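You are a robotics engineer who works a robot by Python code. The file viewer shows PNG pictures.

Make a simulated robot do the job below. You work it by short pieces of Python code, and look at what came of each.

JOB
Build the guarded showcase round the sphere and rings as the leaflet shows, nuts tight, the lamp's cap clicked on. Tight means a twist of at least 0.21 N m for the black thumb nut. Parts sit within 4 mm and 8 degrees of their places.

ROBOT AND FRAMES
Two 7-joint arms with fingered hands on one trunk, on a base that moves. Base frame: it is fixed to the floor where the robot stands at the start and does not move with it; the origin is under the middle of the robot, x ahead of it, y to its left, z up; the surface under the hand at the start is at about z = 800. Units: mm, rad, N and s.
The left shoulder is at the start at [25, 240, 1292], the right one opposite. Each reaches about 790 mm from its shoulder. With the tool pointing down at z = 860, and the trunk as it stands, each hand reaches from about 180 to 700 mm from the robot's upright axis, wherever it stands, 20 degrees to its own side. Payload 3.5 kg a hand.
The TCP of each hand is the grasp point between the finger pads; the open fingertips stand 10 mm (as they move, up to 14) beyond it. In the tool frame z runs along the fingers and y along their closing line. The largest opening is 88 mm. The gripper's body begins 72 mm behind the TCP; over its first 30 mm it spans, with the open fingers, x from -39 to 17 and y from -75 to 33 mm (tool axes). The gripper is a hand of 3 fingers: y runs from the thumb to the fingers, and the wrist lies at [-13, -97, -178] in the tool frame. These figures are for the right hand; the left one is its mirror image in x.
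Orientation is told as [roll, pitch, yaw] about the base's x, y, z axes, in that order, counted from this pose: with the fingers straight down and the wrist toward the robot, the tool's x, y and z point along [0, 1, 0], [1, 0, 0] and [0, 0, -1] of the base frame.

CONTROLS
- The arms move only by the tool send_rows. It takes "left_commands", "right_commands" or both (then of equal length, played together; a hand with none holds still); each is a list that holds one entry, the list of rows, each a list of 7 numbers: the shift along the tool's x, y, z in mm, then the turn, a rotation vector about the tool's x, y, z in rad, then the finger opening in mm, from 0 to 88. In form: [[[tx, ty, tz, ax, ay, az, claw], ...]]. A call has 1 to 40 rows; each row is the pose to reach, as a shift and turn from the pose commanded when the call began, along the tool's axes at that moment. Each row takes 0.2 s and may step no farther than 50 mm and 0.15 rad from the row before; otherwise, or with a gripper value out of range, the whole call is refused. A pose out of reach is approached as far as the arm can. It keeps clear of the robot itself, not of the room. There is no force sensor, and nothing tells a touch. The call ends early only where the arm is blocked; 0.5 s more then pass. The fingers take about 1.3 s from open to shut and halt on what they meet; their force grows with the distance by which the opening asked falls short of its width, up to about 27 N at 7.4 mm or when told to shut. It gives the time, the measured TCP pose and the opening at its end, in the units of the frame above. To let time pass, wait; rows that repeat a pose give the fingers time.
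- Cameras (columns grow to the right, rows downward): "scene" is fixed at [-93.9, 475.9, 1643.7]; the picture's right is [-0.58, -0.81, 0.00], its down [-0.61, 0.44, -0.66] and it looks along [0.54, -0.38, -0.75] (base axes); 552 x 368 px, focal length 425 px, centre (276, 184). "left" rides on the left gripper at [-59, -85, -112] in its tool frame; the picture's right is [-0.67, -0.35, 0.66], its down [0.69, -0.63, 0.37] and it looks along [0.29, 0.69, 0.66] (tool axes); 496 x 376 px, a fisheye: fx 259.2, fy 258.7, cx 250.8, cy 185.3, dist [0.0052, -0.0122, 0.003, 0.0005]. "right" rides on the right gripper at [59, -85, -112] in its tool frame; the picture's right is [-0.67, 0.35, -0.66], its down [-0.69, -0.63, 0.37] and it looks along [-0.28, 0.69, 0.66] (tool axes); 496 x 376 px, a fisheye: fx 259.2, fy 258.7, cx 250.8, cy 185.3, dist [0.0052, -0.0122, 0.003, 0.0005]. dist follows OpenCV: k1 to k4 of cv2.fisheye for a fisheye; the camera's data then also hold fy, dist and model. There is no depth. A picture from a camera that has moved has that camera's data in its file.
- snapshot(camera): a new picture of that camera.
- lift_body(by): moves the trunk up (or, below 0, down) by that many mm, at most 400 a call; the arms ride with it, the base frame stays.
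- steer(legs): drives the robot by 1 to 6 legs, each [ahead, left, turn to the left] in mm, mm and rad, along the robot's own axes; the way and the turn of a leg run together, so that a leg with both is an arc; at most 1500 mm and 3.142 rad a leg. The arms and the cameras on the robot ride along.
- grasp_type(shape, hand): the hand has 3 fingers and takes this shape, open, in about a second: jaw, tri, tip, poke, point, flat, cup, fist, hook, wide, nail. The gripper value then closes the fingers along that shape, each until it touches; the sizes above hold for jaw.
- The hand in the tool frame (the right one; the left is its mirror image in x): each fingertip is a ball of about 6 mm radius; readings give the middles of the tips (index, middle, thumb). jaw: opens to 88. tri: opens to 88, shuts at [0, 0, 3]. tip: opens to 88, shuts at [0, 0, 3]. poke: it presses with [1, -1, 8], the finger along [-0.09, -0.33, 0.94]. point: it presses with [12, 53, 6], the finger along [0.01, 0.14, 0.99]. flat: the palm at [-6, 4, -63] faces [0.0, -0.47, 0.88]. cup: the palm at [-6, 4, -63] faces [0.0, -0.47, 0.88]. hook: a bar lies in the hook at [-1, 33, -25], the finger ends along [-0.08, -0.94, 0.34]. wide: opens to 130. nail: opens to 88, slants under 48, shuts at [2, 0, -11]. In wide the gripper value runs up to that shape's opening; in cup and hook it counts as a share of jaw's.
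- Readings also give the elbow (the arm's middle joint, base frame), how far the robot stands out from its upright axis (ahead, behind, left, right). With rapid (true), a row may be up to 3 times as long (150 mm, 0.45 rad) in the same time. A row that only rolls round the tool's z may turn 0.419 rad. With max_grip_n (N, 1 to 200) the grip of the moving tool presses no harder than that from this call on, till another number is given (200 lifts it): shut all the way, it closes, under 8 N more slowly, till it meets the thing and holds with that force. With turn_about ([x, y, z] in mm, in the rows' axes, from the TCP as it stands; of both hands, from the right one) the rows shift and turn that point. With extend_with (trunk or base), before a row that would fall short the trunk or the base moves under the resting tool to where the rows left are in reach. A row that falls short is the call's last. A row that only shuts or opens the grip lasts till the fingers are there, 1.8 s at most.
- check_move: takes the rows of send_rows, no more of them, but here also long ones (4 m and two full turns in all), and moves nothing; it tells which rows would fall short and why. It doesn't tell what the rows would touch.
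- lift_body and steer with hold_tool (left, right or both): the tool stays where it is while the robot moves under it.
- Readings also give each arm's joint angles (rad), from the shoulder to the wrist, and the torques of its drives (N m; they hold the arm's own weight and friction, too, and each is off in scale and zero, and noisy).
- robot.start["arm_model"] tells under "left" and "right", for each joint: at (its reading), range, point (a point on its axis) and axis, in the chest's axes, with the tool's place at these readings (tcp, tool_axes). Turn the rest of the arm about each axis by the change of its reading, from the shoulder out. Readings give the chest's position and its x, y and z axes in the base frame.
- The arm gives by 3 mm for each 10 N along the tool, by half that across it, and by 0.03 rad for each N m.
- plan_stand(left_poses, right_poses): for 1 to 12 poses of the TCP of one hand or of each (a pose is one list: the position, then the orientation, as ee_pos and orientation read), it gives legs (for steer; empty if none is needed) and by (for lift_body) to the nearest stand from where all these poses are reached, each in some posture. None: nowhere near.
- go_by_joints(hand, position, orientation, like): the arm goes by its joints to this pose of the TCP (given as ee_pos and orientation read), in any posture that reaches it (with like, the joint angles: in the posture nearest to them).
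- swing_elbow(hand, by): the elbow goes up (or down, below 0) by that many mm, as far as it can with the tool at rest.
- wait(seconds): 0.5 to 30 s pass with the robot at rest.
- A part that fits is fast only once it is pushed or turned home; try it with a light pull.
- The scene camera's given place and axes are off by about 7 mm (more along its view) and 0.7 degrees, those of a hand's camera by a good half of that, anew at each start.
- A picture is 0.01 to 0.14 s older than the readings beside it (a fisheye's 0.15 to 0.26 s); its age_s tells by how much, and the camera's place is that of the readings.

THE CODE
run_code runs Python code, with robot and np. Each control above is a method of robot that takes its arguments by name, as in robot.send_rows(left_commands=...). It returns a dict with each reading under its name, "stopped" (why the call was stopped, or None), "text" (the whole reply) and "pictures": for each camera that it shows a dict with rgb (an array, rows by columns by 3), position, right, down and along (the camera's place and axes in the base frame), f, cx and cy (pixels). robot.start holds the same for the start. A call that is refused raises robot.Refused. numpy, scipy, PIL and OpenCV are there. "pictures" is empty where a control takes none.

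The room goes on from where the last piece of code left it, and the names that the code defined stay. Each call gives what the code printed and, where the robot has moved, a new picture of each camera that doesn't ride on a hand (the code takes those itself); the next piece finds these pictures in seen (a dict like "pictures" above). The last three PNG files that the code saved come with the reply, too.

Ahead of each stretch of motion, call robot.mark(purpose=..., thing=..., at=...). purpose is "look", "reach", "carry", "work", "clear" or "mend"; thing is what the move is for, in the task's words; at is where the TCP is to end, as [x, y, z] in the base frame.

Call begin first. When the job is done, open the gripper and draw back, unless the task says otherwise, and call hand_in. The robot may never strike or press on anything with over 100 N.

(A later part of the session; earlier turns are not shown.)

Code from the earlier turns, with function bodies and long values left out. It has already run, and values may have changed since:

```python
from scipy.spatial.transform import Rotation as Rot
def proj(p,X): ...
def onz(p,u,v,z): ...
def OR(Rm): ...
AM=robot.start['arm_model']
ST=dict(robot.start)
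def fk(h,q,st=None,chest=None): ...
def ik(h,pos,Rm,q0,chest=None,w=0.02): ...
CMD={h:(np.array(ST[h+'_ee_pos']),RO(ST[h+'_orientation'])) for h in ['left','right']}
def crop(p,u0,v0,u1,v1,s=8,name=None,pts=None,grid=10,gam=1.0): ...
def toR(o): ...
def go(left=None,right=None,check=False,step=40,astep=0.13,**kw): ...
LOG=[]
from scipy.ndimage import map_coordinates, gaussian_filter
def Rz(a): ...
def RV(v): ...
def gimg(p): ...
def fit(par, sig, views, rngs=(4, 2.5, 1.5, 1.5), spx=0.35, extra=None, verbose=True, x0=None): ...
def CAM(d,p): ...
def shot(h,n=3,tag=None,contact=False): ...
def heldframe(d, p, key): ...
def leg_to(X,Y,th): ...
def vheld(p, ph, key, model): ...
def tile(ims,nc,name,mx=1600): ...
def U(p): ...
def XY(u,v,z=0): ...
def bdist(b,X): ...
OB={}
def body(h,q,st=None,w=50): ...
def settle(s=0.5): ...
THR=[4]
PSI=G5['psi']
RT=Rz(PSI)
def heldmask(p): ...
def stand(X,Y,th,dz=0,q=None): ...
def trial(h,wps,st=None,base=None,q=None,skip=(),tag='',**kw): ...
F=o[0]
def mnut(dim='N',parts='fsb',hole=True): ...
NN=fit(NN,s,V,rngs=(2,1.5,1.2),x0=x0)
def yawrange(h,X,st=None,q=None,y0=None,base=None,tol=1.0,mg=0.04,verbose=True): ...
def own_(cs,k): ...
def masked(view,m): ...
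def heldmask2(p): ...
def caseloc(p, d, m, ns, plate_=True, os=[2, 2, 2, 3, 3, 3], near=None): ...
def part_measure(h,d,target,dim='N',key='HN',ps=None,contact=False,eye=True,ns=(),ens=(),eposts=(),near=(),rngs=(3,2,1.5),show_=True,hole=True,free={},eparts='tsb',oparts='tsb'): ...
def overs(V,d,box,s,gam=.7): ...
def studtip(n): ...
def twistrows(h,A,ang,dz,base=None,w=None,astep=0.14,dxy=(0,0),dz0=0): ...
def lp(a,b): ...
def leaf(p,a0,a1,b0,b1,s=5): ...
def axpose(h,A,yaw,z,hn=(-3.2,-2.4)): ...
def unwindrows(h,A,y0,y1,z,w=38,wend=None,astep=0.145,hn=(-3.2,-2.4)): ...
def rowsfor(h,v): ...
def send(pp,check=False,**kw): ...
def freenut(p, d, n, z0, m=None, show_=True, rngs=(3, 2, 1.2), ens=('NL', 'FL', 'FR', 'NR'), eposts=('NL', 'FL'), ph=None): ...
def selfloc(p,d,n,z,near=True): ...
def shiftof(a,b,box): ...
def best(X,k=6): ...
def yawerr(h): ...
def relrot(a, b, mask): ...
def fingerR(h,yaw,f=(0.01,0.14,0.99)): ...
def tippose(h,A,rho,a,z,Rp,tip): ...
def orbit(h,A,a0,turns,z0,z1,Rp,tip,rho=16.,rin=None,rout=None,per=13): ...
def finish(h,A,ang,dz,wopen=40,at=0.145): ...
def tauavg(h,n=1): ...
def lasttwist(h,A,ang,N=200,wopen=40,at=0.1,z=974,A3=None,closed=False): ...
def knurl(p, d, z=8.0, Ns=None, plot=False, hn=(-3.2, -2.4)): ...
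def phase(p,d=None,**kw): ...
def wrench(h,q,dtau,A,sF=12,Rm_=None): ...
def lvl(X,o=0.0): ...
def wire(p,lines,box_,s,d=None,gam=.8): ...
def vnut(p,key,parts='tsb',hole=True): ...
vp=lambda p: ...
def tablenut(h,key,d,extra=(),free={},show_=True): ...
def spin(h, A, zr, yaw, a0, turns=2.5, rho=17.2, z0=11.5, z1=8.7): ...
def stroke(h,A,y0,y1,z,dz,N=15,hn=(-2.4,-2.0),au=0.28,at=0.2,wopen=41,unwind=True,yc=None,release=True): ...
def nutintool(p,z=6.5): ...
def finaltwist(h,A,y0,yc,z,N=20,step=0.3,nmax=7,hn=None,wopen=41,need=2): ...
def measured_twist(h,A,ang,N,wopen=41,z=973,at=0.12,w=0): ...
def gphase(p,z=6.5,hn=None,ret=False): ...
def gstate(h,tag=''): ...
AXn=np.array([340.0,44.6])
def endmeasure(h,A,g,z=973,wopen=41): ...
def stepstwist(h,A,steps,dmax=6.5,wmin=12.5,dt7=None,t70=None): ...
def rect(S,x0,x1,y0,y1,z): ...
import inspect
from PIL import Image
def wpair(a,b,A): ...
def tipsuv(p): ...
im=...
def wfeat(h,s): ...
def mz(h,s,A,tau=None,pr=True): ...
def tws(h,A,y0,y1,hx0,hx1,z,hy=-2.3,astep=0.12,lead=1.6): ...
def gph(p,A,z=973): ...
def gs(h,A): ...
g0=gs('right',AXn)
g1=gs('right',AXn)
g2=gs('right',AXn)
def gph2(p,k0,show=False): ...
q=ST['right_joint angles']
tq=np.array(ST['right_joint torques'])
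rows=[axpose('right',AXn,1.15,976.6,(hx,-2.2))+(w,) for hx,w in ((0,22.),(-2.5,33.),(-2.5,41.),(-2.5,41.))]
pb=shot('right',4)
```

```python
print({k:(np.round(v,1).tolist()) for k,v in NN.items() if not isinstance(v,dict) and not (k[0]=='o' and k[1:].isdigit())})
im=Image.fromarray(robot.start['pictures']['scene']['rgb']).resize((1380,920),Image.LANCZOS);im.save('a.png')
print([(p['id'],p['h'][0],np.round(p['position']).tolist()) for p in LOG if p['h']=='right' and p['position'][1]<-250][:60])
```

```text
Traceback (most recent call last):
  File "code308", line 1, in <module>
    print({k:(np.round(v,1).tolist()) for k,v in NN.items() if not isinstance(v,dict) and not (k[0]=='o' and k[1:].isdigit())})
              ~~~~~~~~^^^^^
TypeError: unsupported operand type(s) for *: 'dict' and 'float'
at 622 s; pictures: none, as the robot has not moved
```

```python
o={}
for k,v in NN.items():
    if k[0]=='o' and k[1:].isdigit():continue
    try:o[k]=np.round(v,1).tolist()
    except Exception:o[k]='..'
print(o)
im=Image.fromarray(robot.start['pictures']['scene']['rgb']).resize((1380,920),Image.LANCZOS);im.save('a.png')
print([(p['id'],p['h'][0],np.round(p['position']).tolist()) for p in LOG if p['h']=='right' and p['position'][1]<-250][:60])
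```

```text
{'B': [418.6, -48.0, 829.1], 'psi': 0.1, 'ba': 135.1, 'bb': 105.1, 'hy': 100.0, 'hx': 70.2, 'hs': 12.2, 'rc': 12.3, 'py': 51.9, 'rs': 6.2, 'rb': 11.1, 'ph': 10.6, 'bh': 29.8, 'mleft': [0.6, -2.4, 2.0, 0.4, -4.5, -1.5], 'mright': [2.4, 2.0, 2.1, -4.5, -4.6, 5.5], 'mscene': [1.9, 2.0, -18.1, 6.4, 1.6, -0.5], 'Pa': 11.9, 'Psw': 2.1, 'PL': 154.8, 'Sr': 3.8, 'Sh': 19.8, 'P4': [286.7, 198.9, 957.7], 'P4_a': [-126.2, -13.6, -7.7], 'P3': [280.6, 241.3, 958.3], 'P3_a': [3.4, -2.9, -10.6], 'P2': [275.0, 301.4, 958.3], 'P2_a': [2.5, -2.2, -4.8], 'P1': [269.4, 361.3, 958.3], 'P1_a': [1.6, -1.9, 2.7], '_vis': '..', 'HP': [340.1, 43.6, 959.0], 'HP_a': [9.7, 1.9, -6.8], 'Wb': 125.5, 'Wo': 185.2, 'Hh': 128.0, 'Tt': 3.0, 'Q1': [434.7, 306.8, 932.5], 'Q1_a': [-3.5, 22.2, -3.2], 'Q2': [484.0, 311.3, 933.1], 'Q2_a': [-4.2, 19.7, -5.4], 'Q3': [533.1, 315.7, 933.3], 'Q3_a': [-1.6, 19.9, 0.8], 'Q4': [583.5, 320.2, 933.0], 'Q4_a': [-2.0, 25.0, 0.0], 'TFR': [497.4, -141.6, 959.5], 'TFR_a': [3.0, -2.2, -8.7], 'TNR': [358.2, -154.6, 958.6], 'TNR_a': [2.4, -1.0, 15.6], 'TFL': [479.0, 57.5, 959.3], 'TFL_a': [1.3, 1.1, 11.3], 'TNL': [339.8, 44.4, 958.5], 'TNL_a': [3.1, 0.1, -7.3], 'HQ': [349.2, -55.0, 957.2], 'HQ_a': [3.6, -1.1, 5.3], '_c': [418.6, -48.7, 964.7], '_ps': '..', 'RF': [419.3, -48.7, 965.0], 'RF_a': [4.0, -2.6, 0.1], 'RA': 88.1, 'RB': 118.1, 'Rt': 5.9, 'Rh': 5.2, 'Rr': 7.7, 'Rs': 77.8, 'Rx': 69.8, 'Ry': 100.1, 'N1': [689.1, 161.5], 'N2': [530.2, -291.2], 'N3': [739.0, -473.3], 'N4': [891.1, -241.5], 'N_r': 13.7, 'N_h': 8.8, 'N_i': 4.3, 'TG': [379.9, -265.8], 'TY': [655.0, -507.2], 'TR': [529.4, 167.5], 'T_r': 19.4, 'T_h': 21.4, 'T_i': 8.5, 'CP': [673.6, 79.0], 'C_r': 19.8, 'C_h': 15.6, 'C_i': 1, 'HN': [-3.0, -2.2, 7.2], 'HN_a': [0.0, 0.0], 'N_b': 4.0}
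[(3, 'r', [250.0, -271.0, 1099.0]), (20, 'r', [727.0, -445.0, 975.0]), (21, 'r', [753.0, -445.0, 925.0]), (22, 'r', [711.0, -483.0, 998.0]), (56, 'r', [453.0, -421.0, 1112.0]), (60, 'r', [453.0, -422.0, 1112.0]), (62, 'r', [453.0, -422.0, 1112.0]), (64, 'r', [453.0, -422.0, 1112.0]), (66, 'r', [453.0, -422.0, 1112.0]), (68, 'r', [453.0, -422.0, 1112.0]), (70, 'r', [452.0, -422.0, 1112.0]), (72, 'r', [452.0, -422.0, 1112.0]), (74, 'r', [453.0, -422.0, 1112.0]), (77, 'r', [453.0, -422.0, 1112.0]), (79, 'r', [453.0, -422.0, 1112.0]), (81, 'r', [453.0, -422.0, 1112.0]), (83, 'r', [453.0, -422.0, 1112.0]), (85, 'r', [453.0, -422.0, 1111.0]), (87, 'r', [453.0, -422.0, 1111.0]), (89, 'r', [453.0, -422.0, 1111.0]), (91, 'r', [453.0, -422.0, 1111.0]), (93, 'r', [453.0, -422.0, 1111.0]), (95, 'r', [453.0, -422.0, 1111.0]), (97, 'r', [453.0, -422.0, 1111.0]), (99, 'r', [453.0, -422.0, 1111.0]), (101, 'r', [453.0, -422.0, 1111.0]), (103, 'r', [453.0, -422.0, 1111.0]), (105, 'r', [452.0, -422.0, 1111.0]), (108, 'r', [453.0, -422.0, 1111.0]), (110, 'r', [453.0, -422.0, 1111.0]), (112, 'r', [453.0, -422.0, 1111.0]), (114, 'r', [453.0, -422.0, 1111.0]), (116, 'r', [453.0, -422.0, 1111.0]), (118, 'r', [453.0, -422.0, 1111.0]), (120, 'r', [453.0, -422.0, 1111.0]), (122, 'r', [453.0, -422.0, 1111.0]), (124, 'r', [453.0, -422.0, 1111.0]), (126, 'r', [453.0, -422.0, 1111.0]), (128, 'r', [453.0, -422.0, 1111.0]), (130, 'r', [453.0, -422.0, 1111.0]), (132, 'r', [453.0, -422.0, 1111.0]), (134, 'r', [453.0, -422.0, 1111.0]), (136, 'r', [453.0, -422.0, 1111.0]), (138, 'r', [452.0, -422.0, 1112.0]), (140, 'r', [453.0, -422.0, 1112.0]), (142, 'r', [453.0, -422.0, 1112.0]), (144, 'r', [453.0, -422.0, 1112.0]), (146, 'r', [453.0, -422.0, 1112.0]), (148, 'r', [453.0, -422.0, 1112.0]), (151, 'r', [452.0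, -421.0, 1112.0]), (156, 'r', [453.0, -421.0, 1112.0]), (158, 'r', [453.0, -421.0, 1112.0]), (160, 'r', [453.0, -421.0, 1112.0]), (162, 'r', [453.0, -421.0, 1112.0]), (164, 'r', [453.0, -421.0, 1112.0]), (166, 'r', [453.0, -421.0, 1112.0]), (168, 'r', [453.0, -421.0, 1112.0]), (174, 'r', [453.0, -421.0, 1112.0]), (176, 'r', [453.0, -421.0, 1112.0]), (178, 'r', [453.0, -421.0, 1112.0])]
at 622 s; pictures: a.png
```

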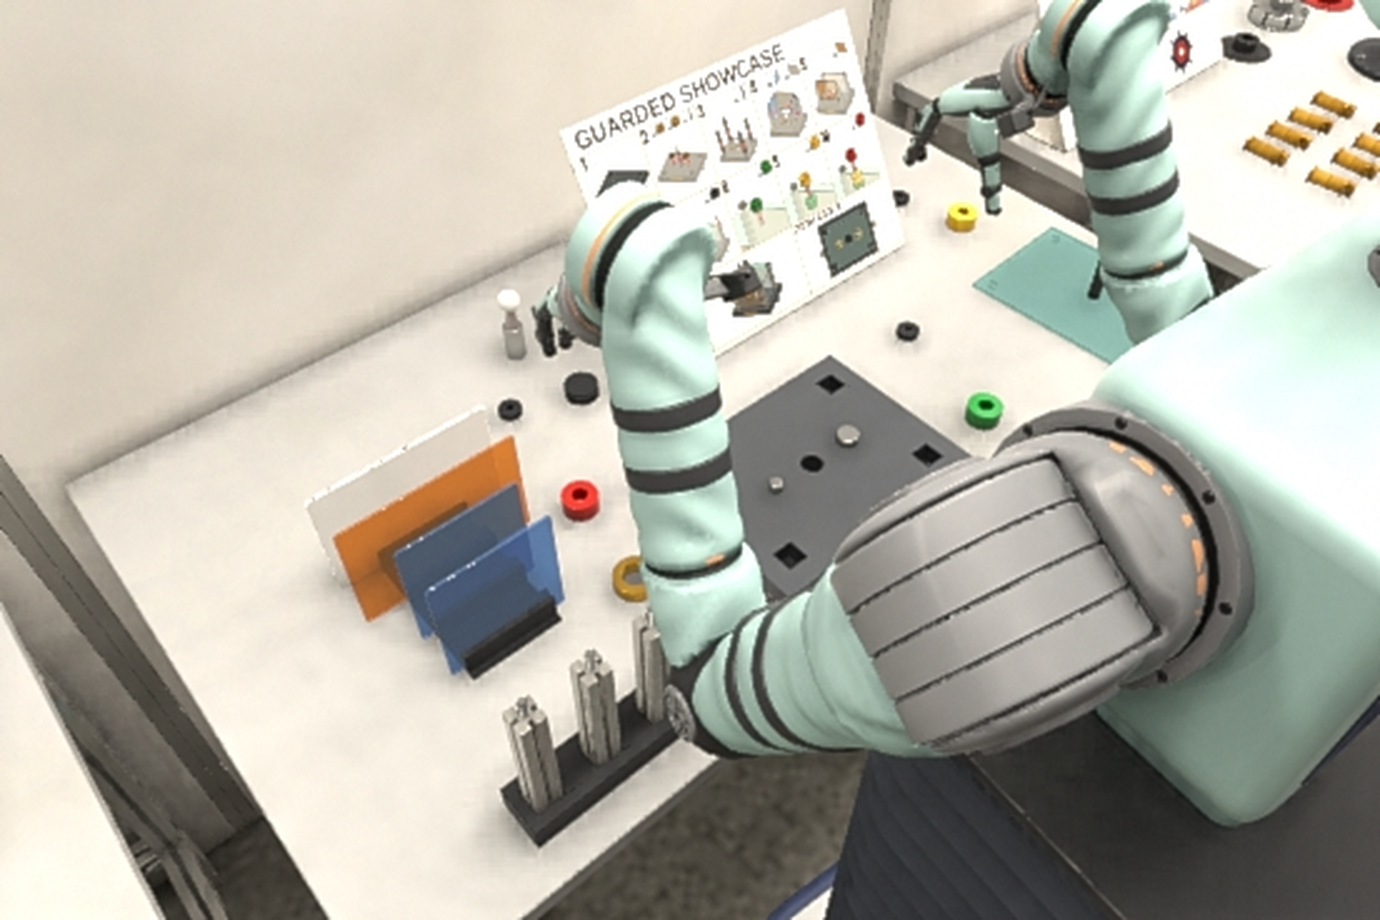

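```python
for i,n in ((20,'a.png'),(21,'b.png'),(22,'c.png')):
    p=LOG[i];uv=proj(CAM(NN,p),np.array([np.r_[NN['N4'],812],np.r_[NN['N3'],812]]))
    crop(p,0,0,496,376,2.4,n,pts=uv,grid=0,gam=.8);print(i,p['tcp'],OR(p['Rt']),p['st']['robot x, y, heading'] if 'st' in p else '',np.round(U(p['position'])))
```

```text
20 [ 823.1 -479.6  863.2] [0.   0.   0.25] [38.1, -443.1, 1.312] [ 683. -509.  975.]
21 [ 849.9 -479.6  812.9] [0.   0.   0.25] [38.1, -443.1, 1.312] [ 709. -512.  925.]
22 [ 813.6 -488.5  886.6] [0.   0.   0.55] [38.1, -443.1, 1.314] [ 664. -546.  998.]
at 622 s; pictures: a.png, b.png, c.png
```

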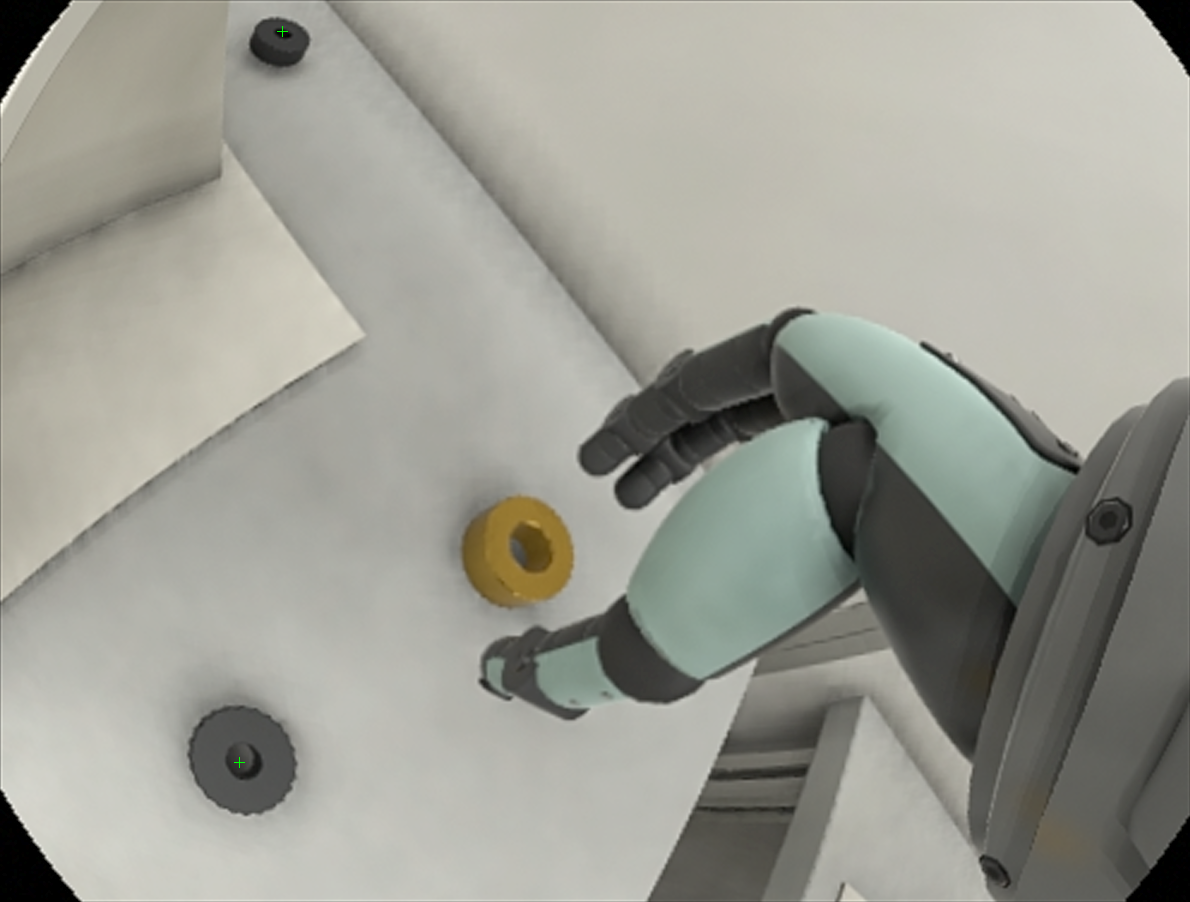

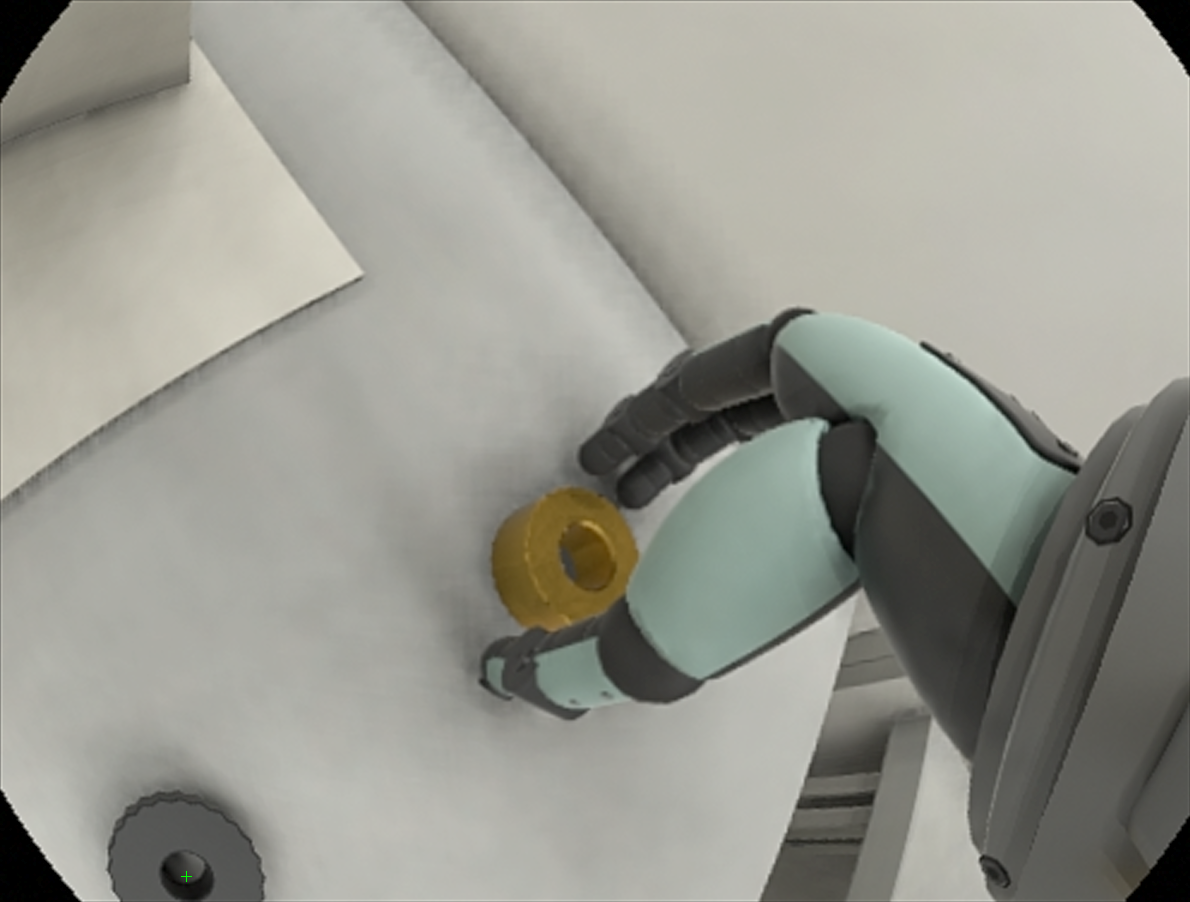

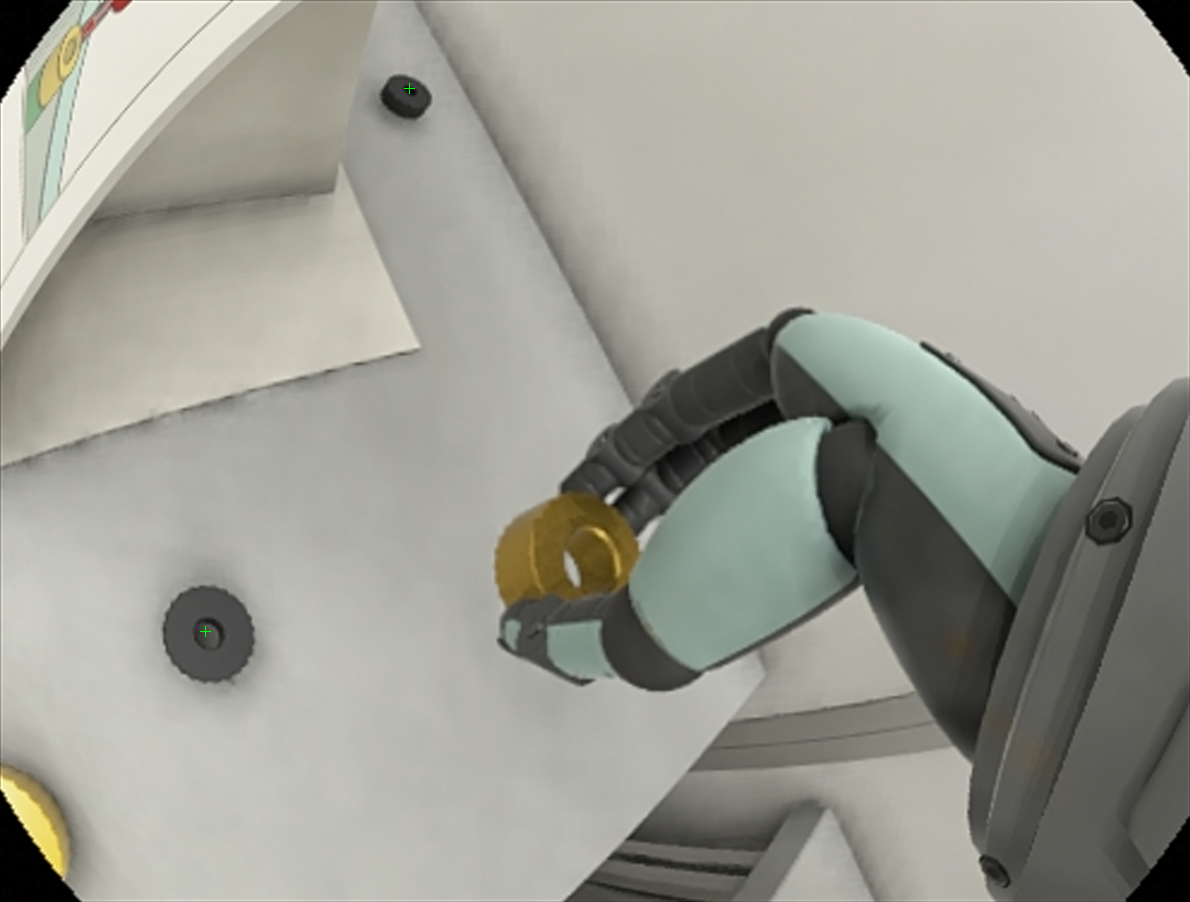

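```python
last=None
for p in LOG:
    if 'st' not in p:continue
    s=p['st'];x,y,t=s['robot x, y, heading'];c=Rz(-t)@(np.array(s['chest position'])-[x,y,0]);C=Rz(-t)@np.array(s['chest axes']).T
    key=(round(x/10),round(y/10),round(c[2]/15))
    if key!=last:print(p['id'],s['robot x, y, heading'],np.round(c),np.round(Rot.from_matrix(C).as_rotvec(),3),s['trunk travel left (down, up)'],s['stands out']);last=key
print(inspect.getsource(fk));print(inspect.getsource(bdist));print(list(OB)[:3])
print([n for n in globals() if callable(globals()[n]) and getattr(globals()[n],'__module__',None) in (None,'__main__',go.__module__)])
```

```text
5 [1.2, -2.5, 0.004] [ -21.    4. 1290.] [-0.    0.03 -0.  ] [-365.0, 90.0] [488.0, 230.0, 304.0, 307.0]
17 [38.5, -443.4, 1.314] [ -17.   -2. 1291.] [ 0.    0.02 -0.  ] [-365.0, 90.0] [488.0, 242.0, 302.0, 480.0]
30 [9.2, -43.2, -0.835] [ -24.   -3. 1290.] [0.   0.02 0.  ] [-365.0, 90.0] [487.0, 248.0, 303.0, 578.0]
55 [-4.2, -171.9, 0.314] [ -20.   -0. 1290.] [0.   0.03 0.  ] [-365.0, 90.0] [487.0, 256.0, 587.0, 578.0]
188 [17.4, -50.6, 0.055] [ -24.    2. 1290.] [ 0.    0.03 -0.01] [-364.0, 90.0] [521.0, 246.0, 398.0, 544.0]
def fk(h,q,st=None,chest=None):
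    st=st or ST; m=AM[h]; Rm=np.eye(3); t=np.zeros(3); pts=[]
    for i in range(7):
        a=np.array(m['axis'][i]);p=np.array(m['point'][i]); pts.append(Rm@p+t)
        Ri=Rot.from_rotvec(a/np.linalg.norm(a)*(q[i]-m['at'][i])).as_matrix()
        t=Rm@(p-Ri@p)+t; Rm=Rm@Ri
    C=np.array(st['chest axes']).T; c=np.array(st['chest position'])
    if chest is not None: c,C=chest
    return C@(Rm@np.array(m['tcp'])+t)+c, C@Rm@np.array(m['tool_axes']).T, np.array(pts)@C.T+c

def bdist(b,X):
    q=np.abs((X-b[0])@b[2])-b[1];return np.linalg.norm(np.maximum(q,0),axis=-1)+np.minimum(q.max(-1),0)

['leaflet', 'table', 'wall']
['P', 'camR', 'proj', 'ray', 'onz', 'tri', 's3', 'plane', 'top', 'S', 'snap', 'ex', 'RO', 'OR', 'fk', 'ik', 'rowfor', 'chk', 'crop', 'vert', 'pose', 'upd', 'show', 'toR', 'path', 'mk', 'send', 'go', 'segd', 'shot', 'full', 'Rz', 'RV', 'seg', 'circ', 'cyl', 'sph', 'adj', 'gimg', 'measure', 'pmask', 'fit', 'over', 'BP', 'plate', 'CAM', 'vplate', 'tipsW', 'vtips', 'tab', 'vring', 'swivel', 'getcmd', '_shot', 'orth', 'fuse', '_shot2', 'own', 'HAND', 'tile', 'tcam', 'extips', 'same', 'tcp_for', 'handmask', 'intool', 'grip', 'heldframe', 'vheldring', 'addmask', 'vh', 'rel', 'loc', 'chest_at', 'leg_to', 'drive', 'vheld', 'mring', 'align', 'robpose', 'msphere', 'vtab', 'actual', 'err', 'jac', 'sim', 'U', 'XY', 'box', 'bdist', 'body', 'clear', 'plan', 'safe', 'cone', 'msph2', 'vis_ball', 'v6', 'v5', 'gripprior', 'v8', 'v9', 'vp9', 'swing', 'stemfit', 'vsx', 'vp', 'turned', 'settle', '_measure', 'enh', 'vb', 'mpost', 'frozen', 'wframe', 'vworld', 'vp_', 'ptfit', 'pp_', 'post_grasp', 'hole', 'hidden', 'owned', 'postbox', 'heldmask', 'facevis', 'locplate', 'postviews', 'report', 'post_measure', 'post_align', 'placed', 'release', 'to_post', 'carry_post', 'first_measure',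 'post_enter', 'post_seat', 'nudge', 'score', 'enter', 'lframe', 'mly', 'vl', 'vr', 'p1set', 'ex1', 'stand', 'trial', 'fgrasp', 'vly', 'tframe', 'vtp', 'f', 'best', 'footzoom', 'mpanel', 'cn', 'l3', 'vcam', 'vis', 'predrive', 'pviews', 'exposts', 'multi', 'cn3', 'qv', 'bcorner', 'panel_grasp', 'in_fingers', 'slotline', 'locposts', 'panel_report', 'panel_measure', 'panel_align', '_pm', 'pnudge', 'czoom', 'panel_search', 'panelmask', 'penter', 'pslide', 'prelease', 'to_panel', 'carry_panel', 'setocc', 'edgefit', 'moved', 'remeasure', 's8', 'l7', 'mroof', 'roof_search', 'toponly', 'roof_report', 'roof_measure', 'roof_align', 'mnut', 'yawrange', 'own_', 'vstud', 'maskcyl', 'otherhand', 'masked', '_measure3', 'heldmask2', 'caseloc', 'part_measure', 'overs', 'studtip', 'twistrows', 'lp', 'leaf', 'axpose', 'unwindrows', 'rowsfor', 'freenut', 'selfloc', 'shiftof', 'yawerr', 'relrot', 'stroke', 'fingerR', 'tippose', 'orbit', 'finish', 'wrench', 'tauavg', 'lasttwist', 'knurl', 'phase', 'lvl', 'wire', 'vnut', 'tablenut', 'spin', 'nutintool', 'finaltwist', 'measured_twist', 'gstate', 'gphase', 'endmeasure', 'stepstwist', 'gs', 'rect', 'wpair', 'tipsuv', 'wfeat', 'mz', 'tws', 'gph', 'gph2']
at 622 s; pictures: none, as the robot has not moved
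```

```python
def standb(u,v,phi,dz,fw=None,pitch=None,q=None):
    fw=np.interp(-dz,[0,200,300],[0,65,110]) if fw is None else fw;pitch=0.025+fw/400 if pitch is None else pitch
    X=XY(u,v);th=PSI+phi;s=dict(ST);s['chest position']=X+Rz(th)@np.array([-21+fw,0,1290.+dz]);s['chest axes']=(Rz(th)@RV(np.array([0,pitch,0]))).T
    if q is not None:s['right_joint angles']=q
    return s
TIP=np.array([11.8,52.8,0.6]);WR=np.array([-13,-97,-178.])
def dragR(az,inc,roll):
    e=TIP-WR;e/=np.linalg.norm(e);n=np.array([0,-.766,.643]);n-=e*(n@e);n/=np.linalg.norm(n);Bt=np.c_[e,n,np.cross(e,n)]
    az,inc,roll=np.radians([az,inc,roll]);ew=np.array([np.sin(az)*np.cos(inc),np.cos(az)*np.cos(inc),-np.sin(inc)]);dn=np.array([0,0,-1.]);dn-=ew*(dn@ew);dn/=np.linalg.norm(dn)
    lf=np.cross([0,0,1.],ew);lf/=np.linalg.norm(lf);nw=dn*np.cos(roll)+lf*np.sin(roll)
    return RT@np.c_[ew,nw,np.cross(ew,nw)]@Bt.T
def dragpose(u,v,z,az=12,inc=25,roll=45):
    Rm=dragR(az,inc,roll);return XY(u,v,z)-Rm@TIP,Rm
# gusset and base plate of the leaflet's stand
a_=np.arctan2(61,197);Rg=RT@np.array([[np.cos(a_),0,-np.sin(a_)],[0,1,0],[np.sin(a_),0,np.cos(a_)]])
OB['gusset']=(XY(770.5,-389,901.5)-Rg[:,0]*30,np.array([30,3,104.]),Rg)
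OB['lbase']=(XY(715,-261,801),np.array([98,209,2.5]),RT)
p_,R_=dragpose(865,-322,816.3);print(np.round(U(p_+R_@WR)),np.round(U(p_+R_@[59,-85,-112])),np.round(U(p_+R_@[15,26,-22])),np.round(U(p_+R_@[-8,-6,-48])),OR(R_),np.round(RT.T@R_[:,2],2))
lo,hi=np.array(AM['right']['range']).T
def sols(pos,Rm,s,n=25,seed=0):
    rg=np.random.default_rng(seed);out=[]
    for k in range(n):
        q,e1,e2=ik('right',pos,Rm,rg.uniform(lo,hi),chest=(np.array(s['chest position']),np.array(s['chest axes']).T),w=.002)
        if e1<1 and e2<.01:
            cl=min((float(bdist(b,c))-r,on,n_) for n_,c,r in body('right',q,s) for on,b in OB.items());out.append((cl,q,fk('right',q,s)[2]))
    return sorted(out,key=lambda o:-o[0][0])
for u,v,dz in((40,-720,-250),(40,-720,-200),(40,-680,-200)):
    s=standb(u,v,np.pi/2,dz);o=sols(p_,R_,s);print(u,v,dz,len(o))
    for cl,q,pts in o[:8]:print('   ',round(cl[0]),cl[1:],np.round(q,2),'elbow',np.round(U(pts[3])),'sh',np.round(U(pts[1])),round(np.linalg.norm(pts[5]-pts[1])))
print(ST['right_joint angles'])
print(robot.plan_stand(right_poses=[list(map(float,np.r_[p_,OR(R_)]))])['text'])
```

```text
[ 821. -530.  915.] [ 767. -448.  908.] [ 850. -350.  831.] [ 848. -397.  832.] [ 0.65 -0.18  0.81] [-0.29  0.55 -0.79]
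40 -720 -250 16
    14 ('lbase', 'thumbroot') [ 0.41  1.78 -1.59  0.85  0.88  1.05  1.63] elbow [ 579. -578. 1064.] sh [ 280. -609. 1032.] 559
    14 ('lbase', 'thumbroot') [-0.39  1.64 -0.33  0.82 -2.34 -0.85 -0.8 ] elbow [ 582. -625. 1044.] sh [ 280. -624. 1035.] 562
    14 ('lbase', 'thumbroot') [ 0.2   1.77 -1.32  0.85  0.82  1.01  1.67] elbow [ 580. -586. 1062.] sh [ 280. -613. 1031.] 559
    14 ('lbase', 'thumbroot') [ 1.08  1.7  -2.55  0.82 -1.33 -1.23 -0.93] elbow [ 574. -543. 1062.] sh [ 277. -597. 1038.] 561
    14 ('lbase', 'thumbroot') [ 0.59  1.77 -1.83  0.85 -1.63 -1.09 -0.94] elbow [ 578. -571. 1064.] sh [ 279. -605. 1033.] 559
    14 ('lbase', 'thumbroot') [ 0.93  1.74 -2.3   0.83  1.04  1.17  1.56] elbow [ 576. -554. 1064.] sh [ 278. -599. 1036.] 560
    14 ('lbase', 'thumbroot') [ 0.75  1.76 -2.03  0.84 -1.56 -1.12 -0.94] elbow [ 577. -564. 1064.] sh [ 279. -602. 1034.] 559
    14 ('lbase', 'thumbroot') [ 1.07  1.71 -2.54  0.82  1.13  1.23  1.53] elbow [ 574. -544. 1062.] sh [ 277. -597. 1037.] 561
40 -720 -200 15
    14 ('lbase', 'thumbroot') [ 0.59  1.56 -1.92  0.64 -1.57 -1.08 -0.92] elbow [ 576. -575. 1059.] sh [ 279. -627. 1085.] 576
    14 ('lbase', 'thumbroot') [ 0.35  1.58 -1.46  0.64  0.75  0.99  1.71] elbow [ 579. -593. 1057.] sh [ 280. -632. 1084.] 576
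    14 ('lbase', 'thumbroot') [-0.02  1.47 -0.55  0.62 -2.6  -0.85 -0.73] elbow [ 579. -627. 1037.] sh [ 280. -639. 1084.] 577
    14 ('lbase', 'thumbroot') [ 0.3   1.57 -1.36  0.64  0.7   0.97  1.73] elbow [ 579. -597. 1056.] sh [ 280. -633. 1084.] 576
    14 ('lbase', 'thumbroot') [ 0.67  1.55 -2.1   0.63  1.08  1.13  1.61] elbow [ 575. -568. 1059.] sh [ 279. -626. 1086.] 576
    14 ('lbase', 'thumbroot') [ 0.48  1.57 -1.71  0.64 -1.7  -1.04 -0.92] elbow [ 578. -583. 1059.] sh [ 280. -629. 1085.] 576
    14 ('lbase', 'thumbroot') [ 0.8   1.5  -2.44  0.63  1.26  1.22  1.58] elbow [ 571. -553. 1056.] sh [ 279. -624. 1087.] 576
    14 ('lbase', 'thumbroot') [ 0.01  1.11  0.67  0.62 -1.53  1.05  2.37] elbow [ 559. -636.  965.] sh [ 280. -639. 1084.] 576
40 -680 -200 16
    14 ('lbase', 'thumbroot') [ 0.37  1.62 -1.7   0.72  0.96  1.12  1.56] elbow [ 581. -560. 1070.] sh [ 280. -592. 1084.] 570
    14 ('lbase', 'thumbroot') [ 0.45  1.62 -1.85  0.72 -1.5  -1.15 -0.97] elbow [ 580. -554. 1070.] sh [ 280. -590. 1084.] 570
    14 ('lbase', 'thumbroot') [ 0.73  1.56 -2.4   0.71  1.26  1.3   1.48] elbow [ 576. -529. 1065.] sh [ 279. -585. 1086.] 571
    14 ('lbase', 'thumbroot') [-0.19  1.53 -0.58  0.7  -2.32 -0.9  -0.86] elbow [ 581. -607. 1054.] sh [ 280. -603. 1085.] 571
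    14 ('lbase', 'thumbroot') [ 0.2   1.62 -1.4   0.72  0.83  1.06  1.6 ] elbow [ 582. -572. 1069.] sh [ 280. -595. 1084.] 570
    14 ('lbase', 'thumbroot') [ 0.48  1.61 -1.9   0.72 -1.47 -1.17 -0.97] elbow [ 580. -552. 1070.] sh [ 280. -589. 1085.] 570
    14 ('lbase', 'thumbroot') [-0.08  1.04  0.87  0.71  2.08 -1.15 -0.16] elbow [ 551. -623.  952.] sh [ 280. -600. 1084.] 571
    14 ('lbase', 'thumbroot') [ 0.23  0.93  1.46  0.72 -2.57  1.52  2.17] elbow [ 536. -568.  924.] sh [ 280. -594. 1084.] 570
[1.155, 0.093, -1.346, 1.658, 1.23, -1.143, 0.604]
legs: [[1200.0, 450.0, 0.0], [0.0, 0.0, -0.524]]
by: -100.0
at 622 s; pictures: scene
```

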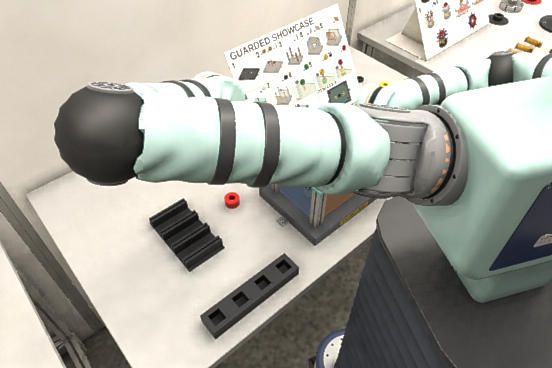

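```python
for u,v,dz in((40,-720,-200),(40,-680,-200),(40,-700,-100),(40,-640,0)):
    s=standb(u,v,np.pi/2,dz);print('STAND',u,v,dz)
    for nm,X in(('FR',np.r_[F['TFR'][:2],980]),('NR',np.r_[F['TNR'][:2],980]),('stem',np.r_[NN['RF'][:2],1060])):
        for qi in ([0.9,0.6,-1.2,1.5,1.0,-1.5,1.0],):
            q,e1,e2=ik('right',X,toR(1.66),np.array(qi),chest=(np.array(s['chest position']),np.array(s['chest axes']).T),w=.05)
            print(' ',nm,np.round(q,2),round(e1,1),round(e2,3),np.round(U(fk('right',q,s)[2][3])));yawrange('right',X,st=s,q=q,y0=1.66)
```

```text
STAND 40 -720 -200
  FR [ 0.53  1.51 -0.05  1.79  1.77 -1.48  0.82] 0.0 0.0 [ 571. -549. 1080.]
    q5 (3.18, array([ 1.07,  1.23, -0.3 ,  1.04,  2.79, -2.44, -0.44]), array([ 561., -395., 1065.]))
    q7 (-0.18, array([ 2.3 ,  1.25, -2.35,  1.54,  2.31, -1.92,  2.94]), array([ 498., -388., 1257.]))
  NR [ 1.12  1.51 -0.69  2.06  1.67 -1.52  1.34] 0.0 0.0 [ 550. -491. 1116.]
    q5 (3.42, array([ 1.2 ,  1.2 , -0.61,  1.36,  2.78, -2.12, -0.51]), array([ 543., -374., 1075.]))
    q7 (0.62, array([ 1.61,  1.3 , -1.21,  1.97,  2.07, -2.38,  2.88]), array([ 533., -370., 1152.]))
  stem [ 1.35  1.29 -0.63  1.44  1.79 -1.7   0.93] 0.0 0.0 [ 512. -430. 1118.]
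    sw580 (2.86, array([ 1.55,  1.01, -0.49,  0.67,  2.44, -2.25, -0.31]), array([ 479., -327., 1128.]))
    err (-0.34, array([ 2.14,  0.75, -2.23,  0.64,  2.79, -2.39,  2.95]), array([ 368., -312., 1224.]))
STAND 40 -680 -200
  FR [ 0.36  1.29  0.32  1.93  1.78 -1.83  0.92] 0.0 0.0 [ 566. -521. 1013.]
    q5 (3.1, array([ 0.8 ,  1.25,  0.  ,  1.29,  2.78, -2.44, -0.26]), array([ 580., -393., 1035.]))
    q7 (0.22, array([ 1.39,  1.58, -1.07,  1.91,  2.12, -2.43,  2.96]), array([ 585., -400., 1151.]))
  NR [ 1.07  1.64 -0.67  2.22  1.68 -1.45  1.4 ] 0.0 0.0 [ 560. -484. 1139.]
    q5 (3.42, array([ 1.12,  1.34, -0.61,  1.57,  2.8 , -1.98, -0.55]), array([ 568., -366., 1086.]))
    q7 (0.62, array([ 1.85,  1.41, -1.51,  2.14,  2.07, -2.21,  2.9 ]), array([ 539., -354., 1194.]))
  stem [ 1.28  1.43 -0.61  1.63  1.86 -1.67  1.01] 0.0 0.0 [ 535. -425. 1126.]
    err (3.18, array([ 1.52,  1.08, -0.58,  0.76,  2.82, -2.51, -0.33]), array([ 492., -297., 1128.]))
    q7 (-0.02, array([ 2.2 ,  1.1 , -1.97,  1.27,  2.44, -2.29,  2.94]), array([ 452., -315., 1251.]))
STAND 40 -700 -100
  FR [ 0.6   1.56 -0.59  1.77  1.54 -1.    0.77] 0.0 0.0 [ 571. -558. 1193.]
    q5 (3.58, array([ 1.12,  1.05, -0.68,  0.69,  2.81, -2.5 , -1.01]), array([ 521., -370., 1153.]))
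    q7 (-0.02, array([ 1.74,  1.26, -1.93,  1.56,  1.96, -1.85,  2.92]), array([ 526., -382., 1278.]))
  NR [ 0.85  1.35 -0.75  2.02  1.34 -1.36  1.33] 0.0 0.0 [ 546. -498. 1161.]
    q5 (3.9, array([ 1.17,  0.97, -0.83,  1.08,  2.82, -2.35, -0.97]), array([ 498., -355., 1146.]))
    q7 (0.3, array([ 2.06,  0.97, -2.26,  1.78,  1.97, -1.57,  2.93]), array([ 436., -348., 1335.]))
  stem [ 1.08  1.22 -0.67  1.47  1.59 -1.45  0.87] 0.0 0.0 [ 517. -449. 1174.]
    sw585 (2.94, array([ 1.33,  0.91, -0.52,  0.6 ,  2.35, -2.07, -0.62]), array([ 474., -335., 1186.]))
    q7 (-0.02, array([ 1.64,  0.9 , -1.43,  1.  ,  2.07, -2.36,  2.92]), array([ 440., -322., 1242.]))
STAND 40 -640 0
  FR [ 0.43  1.47 -0.77  1.77  1.22 -0.75  0.84] 0.0 0.0 [ 571. -540. 1261.]
    sw581 (3.98, array([ 0.99,  0.9 , -0.85,  0.57,  2.67, -2.47, -1.52]), array([ 493., -336., 1217.]))
    q7 (0.14, array([ 0.68,  1.1 , -0.79,  1.64,  1.49, -2.26,  2.88]), array([ 559., -406., 1195.]))
  NR [ 0.58  1.24 -0.84  2.01  1.   -1.2   1.37] 0.0 0.0 [ 545. -492. 1213.]
    q6 (5.5, array([ 1.08,  0.78, -1.14,  1.28,  2.57, -2.82, -1.9 ]), array([ 456., -316., 1212.]))
    q6 (0.54, array([ 0.72,  0.9 , -0.85,  1.87,  1.45, -2.44,  2.9 ]), array([ 516., -382., 1160.]))
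  stem [ 0.82  1.22 -0.77  1.59  1.39 -1.18  0.9 ] 0.0 0.0 [ 531. -451. 1244.]
    sw585 (3.18, array([ 1.11,  0.85, -0.65,  0.59,  2.43, -2.02, -0.96]), array([ 474., -317., 1244.]))
    q7 (0.14, array([ 1.13,  0.89, -1.  ,  1.27,  1.69, -2.38,  2.9 ]), array([ 478., -318., 1245.]))
at 622 s; pictures: none, as the robot has not moved
```

```python
def qat(X,yaw,s,qi=(0.6,1.2,-0.8,1.8,1.2,-1.0,1.0)):
    return ik('right',X,toR(yaw),np.array(qi),chest=(np.array(s['chest position']),np.array(s['chest axes']).T),w=.05)
for u,v,phi,dz in((40,-590,1.57,0),(40,-540,1.57,0),(30,-540,1.3,0),(20,-480,1.0,0),(0,-400,0.7,0),(0,-300,0.35,0),(40,-590,1.57,60)):
    s=standb(u,v,phi,dz);o=[]
    for nm,X in(('FR',np.r_[F['TFR'][:2],980]),('NR',np.r_[F['TNR'][:2],980])):
        q,e1,e2=qat(X,1.66,s);r=yawrange('right',X,st=s,q=q,y0=1.66,verbose=False);o.append((nm,r[0][0][0] if r[0][0] else None,r[0][1],r[1][0][0] if r[1][0] else None,r[1][1]))
    print(u,v,phi,dz,o,'sh',np.round(U(fk('right',q,s)[2][1])))
```

```text
40 -590 1.57 0 [('FR', 5.26, 'q6', 0.22, 'err'), ('NR', 5.74, 'q6', 0.62, 'err')] sh [ 280. -566. 1292.]
40 -540 1.57 0 [('FR', 6.3, 'err', 0.3, 'q7'), ('NR', None, 'sw280', None, 'sw280')] sh [ 280. -519. 1291.]
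30 -540 1.3 0 [('FR', 4.86, 'q6', 0.14, 'q6'), ('NR', 5.58, 'q6', 0.54, 'err')] sh [ 268. -577. 1293.]
20 -480 1.0 0 [('FR', 4.54, 'q6', -0.02, 'q6'), ('NR', 5.42, 'q6', 0.46, 'err')] sh [ 237. -584. 1295.]
0 -400 0.7 0 [('FR', 3.34, 'sw581', -0.26, 'q6'), ('NR', 5.26, 'q6', 0.3, 'q6')] sh [ 178. -562. 1296.]
0 -300 0.35 0 [('FR', 3.02, 'sw584', -0.82, 'q6'), ('NR', 5.1, 'q6', 0.06, 'q6')] sh [ 112. -513. 1297.]
40 -590 1.57 60 [('FR', 6.06, 'err', -0.02, 'q7'), ('NR', 6.38, '', 0.3, 'q6')] sh [ 280. -568. 1351.]
at 622 s; pictures: none, as the robot has not moved
```

```python
print([(p['id'],p['st']['robot x, y, heading'] if 'st' in p else None) for p in LOG if p['h']=='scene'][:20])
sc=shot('scene',3)
cam=CAM(NN,sc);crop(cam,310,0,470,130,8,'a.png',grid=10,gam=1.6)
p0=dict(sc);p0['rgb']=robot.start['pictures']['scene']['rgb'];crop(p0,330,0,490,130,8,'b.png',grid=10,gam=1.6)
for uv in((357,33),(420,72),(500,110),(428,60),(412,45),(415,8),(351,42)):print(uv,np.round(U(onz(cam,*uv,800))))
```

```text
[(0, None), (4, None), (6, None), (16, None), (19, None), (24, None), (26, None), (28, None), (29, None), (31, None), (35, None), (37, None), (39, None), (41, None), (43, None), (47, None), (54, None), (57, None), (152, None), (185, None)]
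(357, 33) [ 915. -777.  800.]
(420, 72) [ 587. -743.  800.]
(500, 110) [ 290. -762.  800.]
(428, 60) [ 615. -828.  800.]
(412, 45) [ 717. -869.  800.]
(415, 8) [  895. -1123.   800.]
(351, 42) [ 884. -708.  800.]
at 622 s; pictures: a.png, b.png
```

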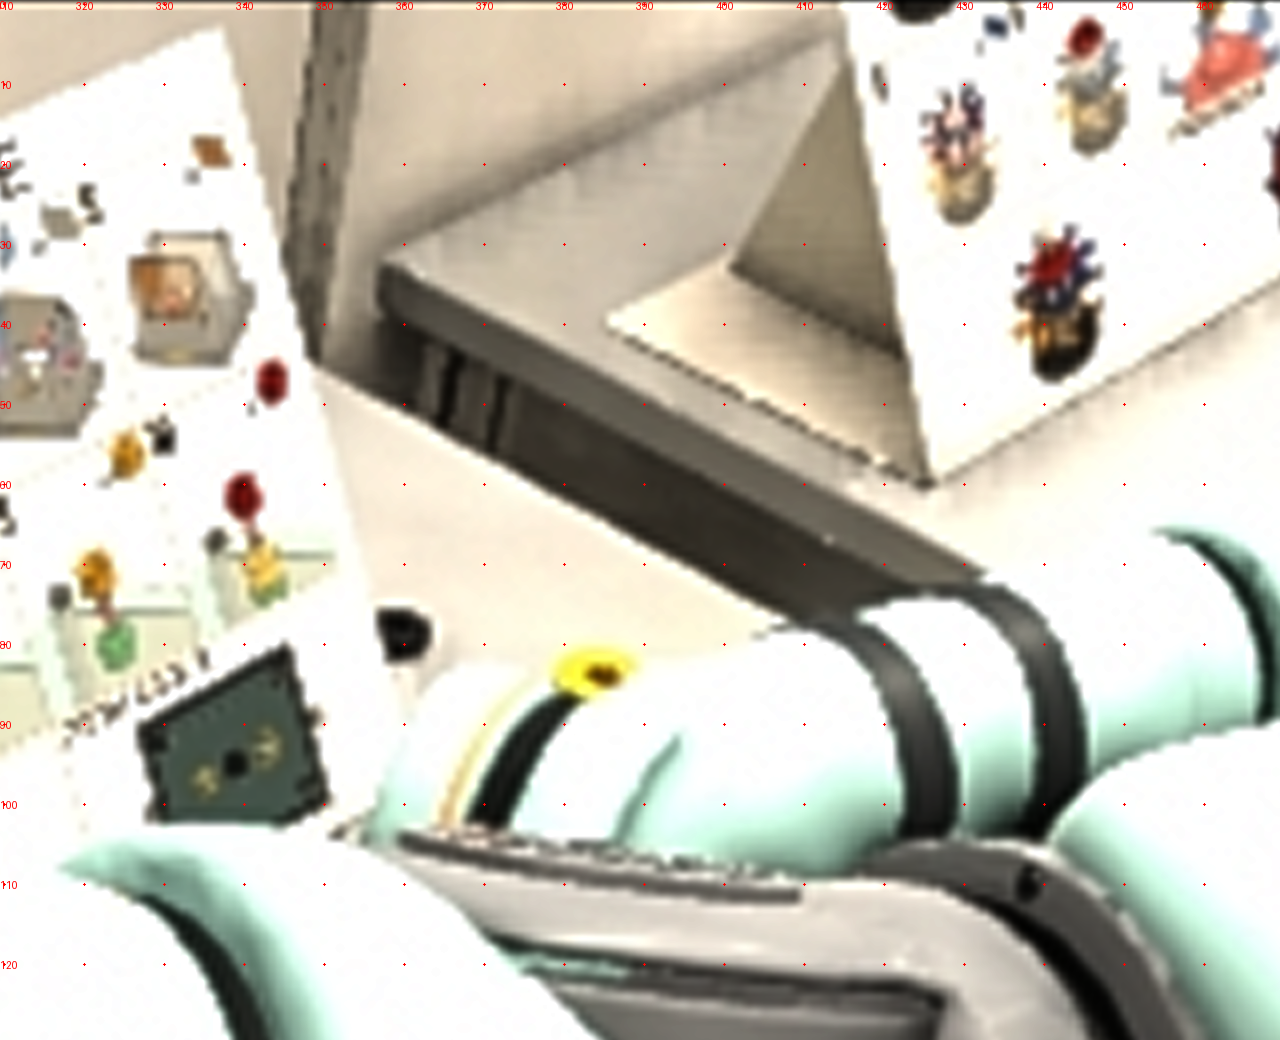

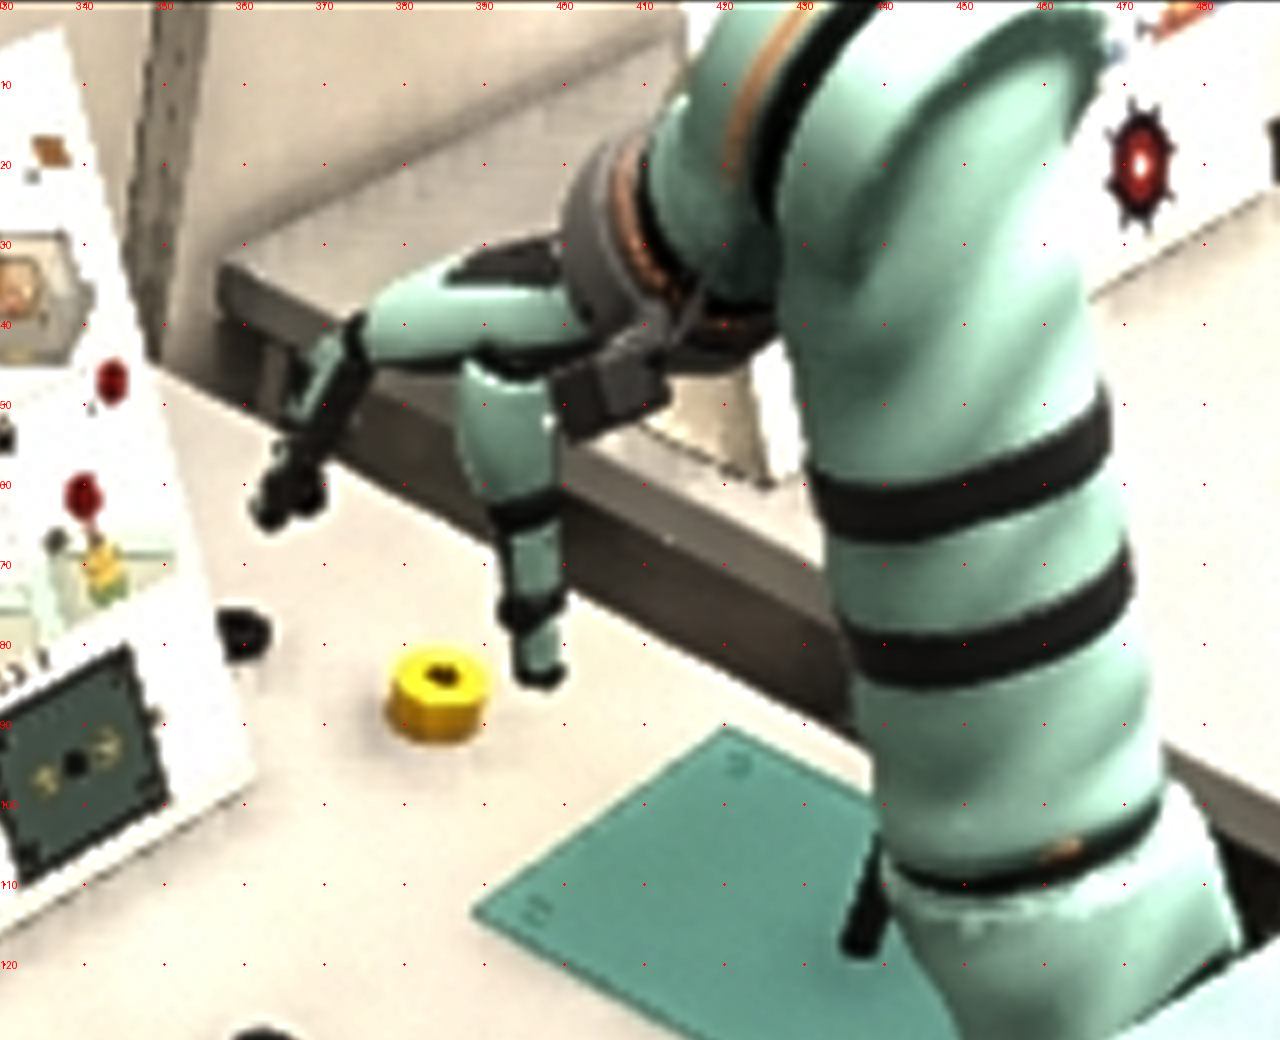

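```python
b=OB['leaflet'];OB['nleaf']=(b[0]+RT@np.array([0,-768.,0]),b[1],b[2]);OB['ntable']=(XY(580,-1380,780),np.array([340,610,20.]),RT);OB['wpost']=(XY(915,-715,1200),np.array([20,25,600.]),RT)
OB['yellow']=(np.r_[NN['TY'],810],np.array([20,20,11.]),RT);OB['green']=(np.r_[NN['TG'],810],np.array([20,20,11.]),RT);OB['N3']=(np.r_[NN['N3'],806],np.array([14,14,7.]),RT)
x,y,th=ST['robot x, y, heading'];PC=np.array([x,y,0])+Rz(th)@np.array([400,-170,1170.]);print(PC)
w1=[(CMD['right'][0]+[0,0,35],1.15,44),(np.array([335,0,1110.]),0.75,55),(PC,th+0.15,70)]
q1,b1=trial('right',w1,skip=('roof','nutNL','studNL','postNL','front','sideL'))
SA=(*XY(40,-715)[:2],PSI+np.pi/2);SM=(*XY(35,-250)[:2],PSI+np.pi/2)
print(leg_to(*SM))
lg=leg_to(*SM)
for a in np.r_[np.linspace(0,1,9),np.linspace(1.1,2,8)]:
    if a<=1:
        dt=lg[2]*a;d=Rz(th+dt/2)[:2,:2]@np.array(lg[:2])*a*np.sinc(dt/2/np.pi);S_=(x+d[0],y+d[1],th+dt)
    else:S_=tuple(np.array(SM)+(np.array(SA)-SM)*(a-1))
    s=stand(*S_);o=[]
    for h,q in(('right',q1),('left',np.array(ST['left_joint angles']))):
        o.append(min((round(float(bdist(b,c))-r),on,n_) for n_,c,r in body(h,q,s) for on,b in OB.items()))
    print(round(a,2),np.round(U(np.r_[S_[:2],0])[:2]),round(S_[2]-PSI,2),o)
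```

```text
[ 336.86 -345.05 1170.  ]
 14 rows; max err 0.3 at 4 sw 274 436 margins [1.57 0.5  1.24 0.14 1.23 1.15 1.22] maxstep 0.23
  right elbow z min 1172 end [  65.91 -566.45 1328.75] q [ 1.28  1.26 -1.    2.34  1.63 -1.68  1.77] | clear {}
[-107.36528376644816, -214.29042086956554, 2.0125645305977566]
0.0 [ 15. -50.] -0.44 [(284, 'postNR', 'thumbroot'), (153, 'nutFL', 'knuckle')]
0.12 [ -6. -71.] -0.19 [(253, 'postNR', 'thumbroot'), (209, 'postNL', 'knuckle')]
0.25 [-21. -97.] 0.06 [(219, 'stem', 'knuckle'), (259, 'nutNL', 'knuckle')]
0.38 [ -29. -126.] 0.31 [(180, 'stem', 'knuckle'), (297, 'rack', 'knuckle')]
0.5 [ -30. -155.] 0.56 [(169, 'stem', 'thumbroot'), (342, 'rack', 'knuckle')]
0.62 [ -23. -185.] 0.82 [(176, 'stem', 'thumbroot'), (410, 'table', 'knuckle')]
0.75 [ -10. -211.] 1.07 [(208, 'stem', 'thumbroot'), (483, 'table', 'knuckle')]
0.88 [  10. -233.] 1.32 [(234, 'stem', 'upper'), (554, 'table', 'knuckle')]
1.0 [  35. -250.] 1.57 [(219, 'stem', 'upper'), (614, 'table', 'knuckle')]
1.1 [  36. -296.] 1.57 [(227, 'stem', 'upper'), (614, 'table', 'knuckle')]
1.23 [  36. -356.] 1.57 [(234, 'stem', 'elbow'), (613, 'table', 'knuckle')]
1.36 [  37. -416.] 1.57 [(246, 'stem', 'elbow'), (613, 'table', 'knuckle')]
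1.49 [  37. -476.] 1.57 [(248, 'stem', 'thumbroot'), (613, 'table', 'knuckle')]
1.61 [  38. -536.] 1.57 [(254, 'postNR', 'thumbroot'), (612, 'table', 'knuckle')]
1.74 [  39. -595.] 1.57 [(256, 'postNR', 'thumbroot'), (612, 'table', 'knuckle')]
1.87 [  39. -655.] 1.57 [(264, 'postNR', 'knuckle'), (611, 'table', 'knuckle')]
2.0 [  40. -715.] 1.57 [(276, 'postNR', 'knuckle'), (611, 'table', 'knuckle')]
at 622 s; pictures: none, as the robot has not moved
```

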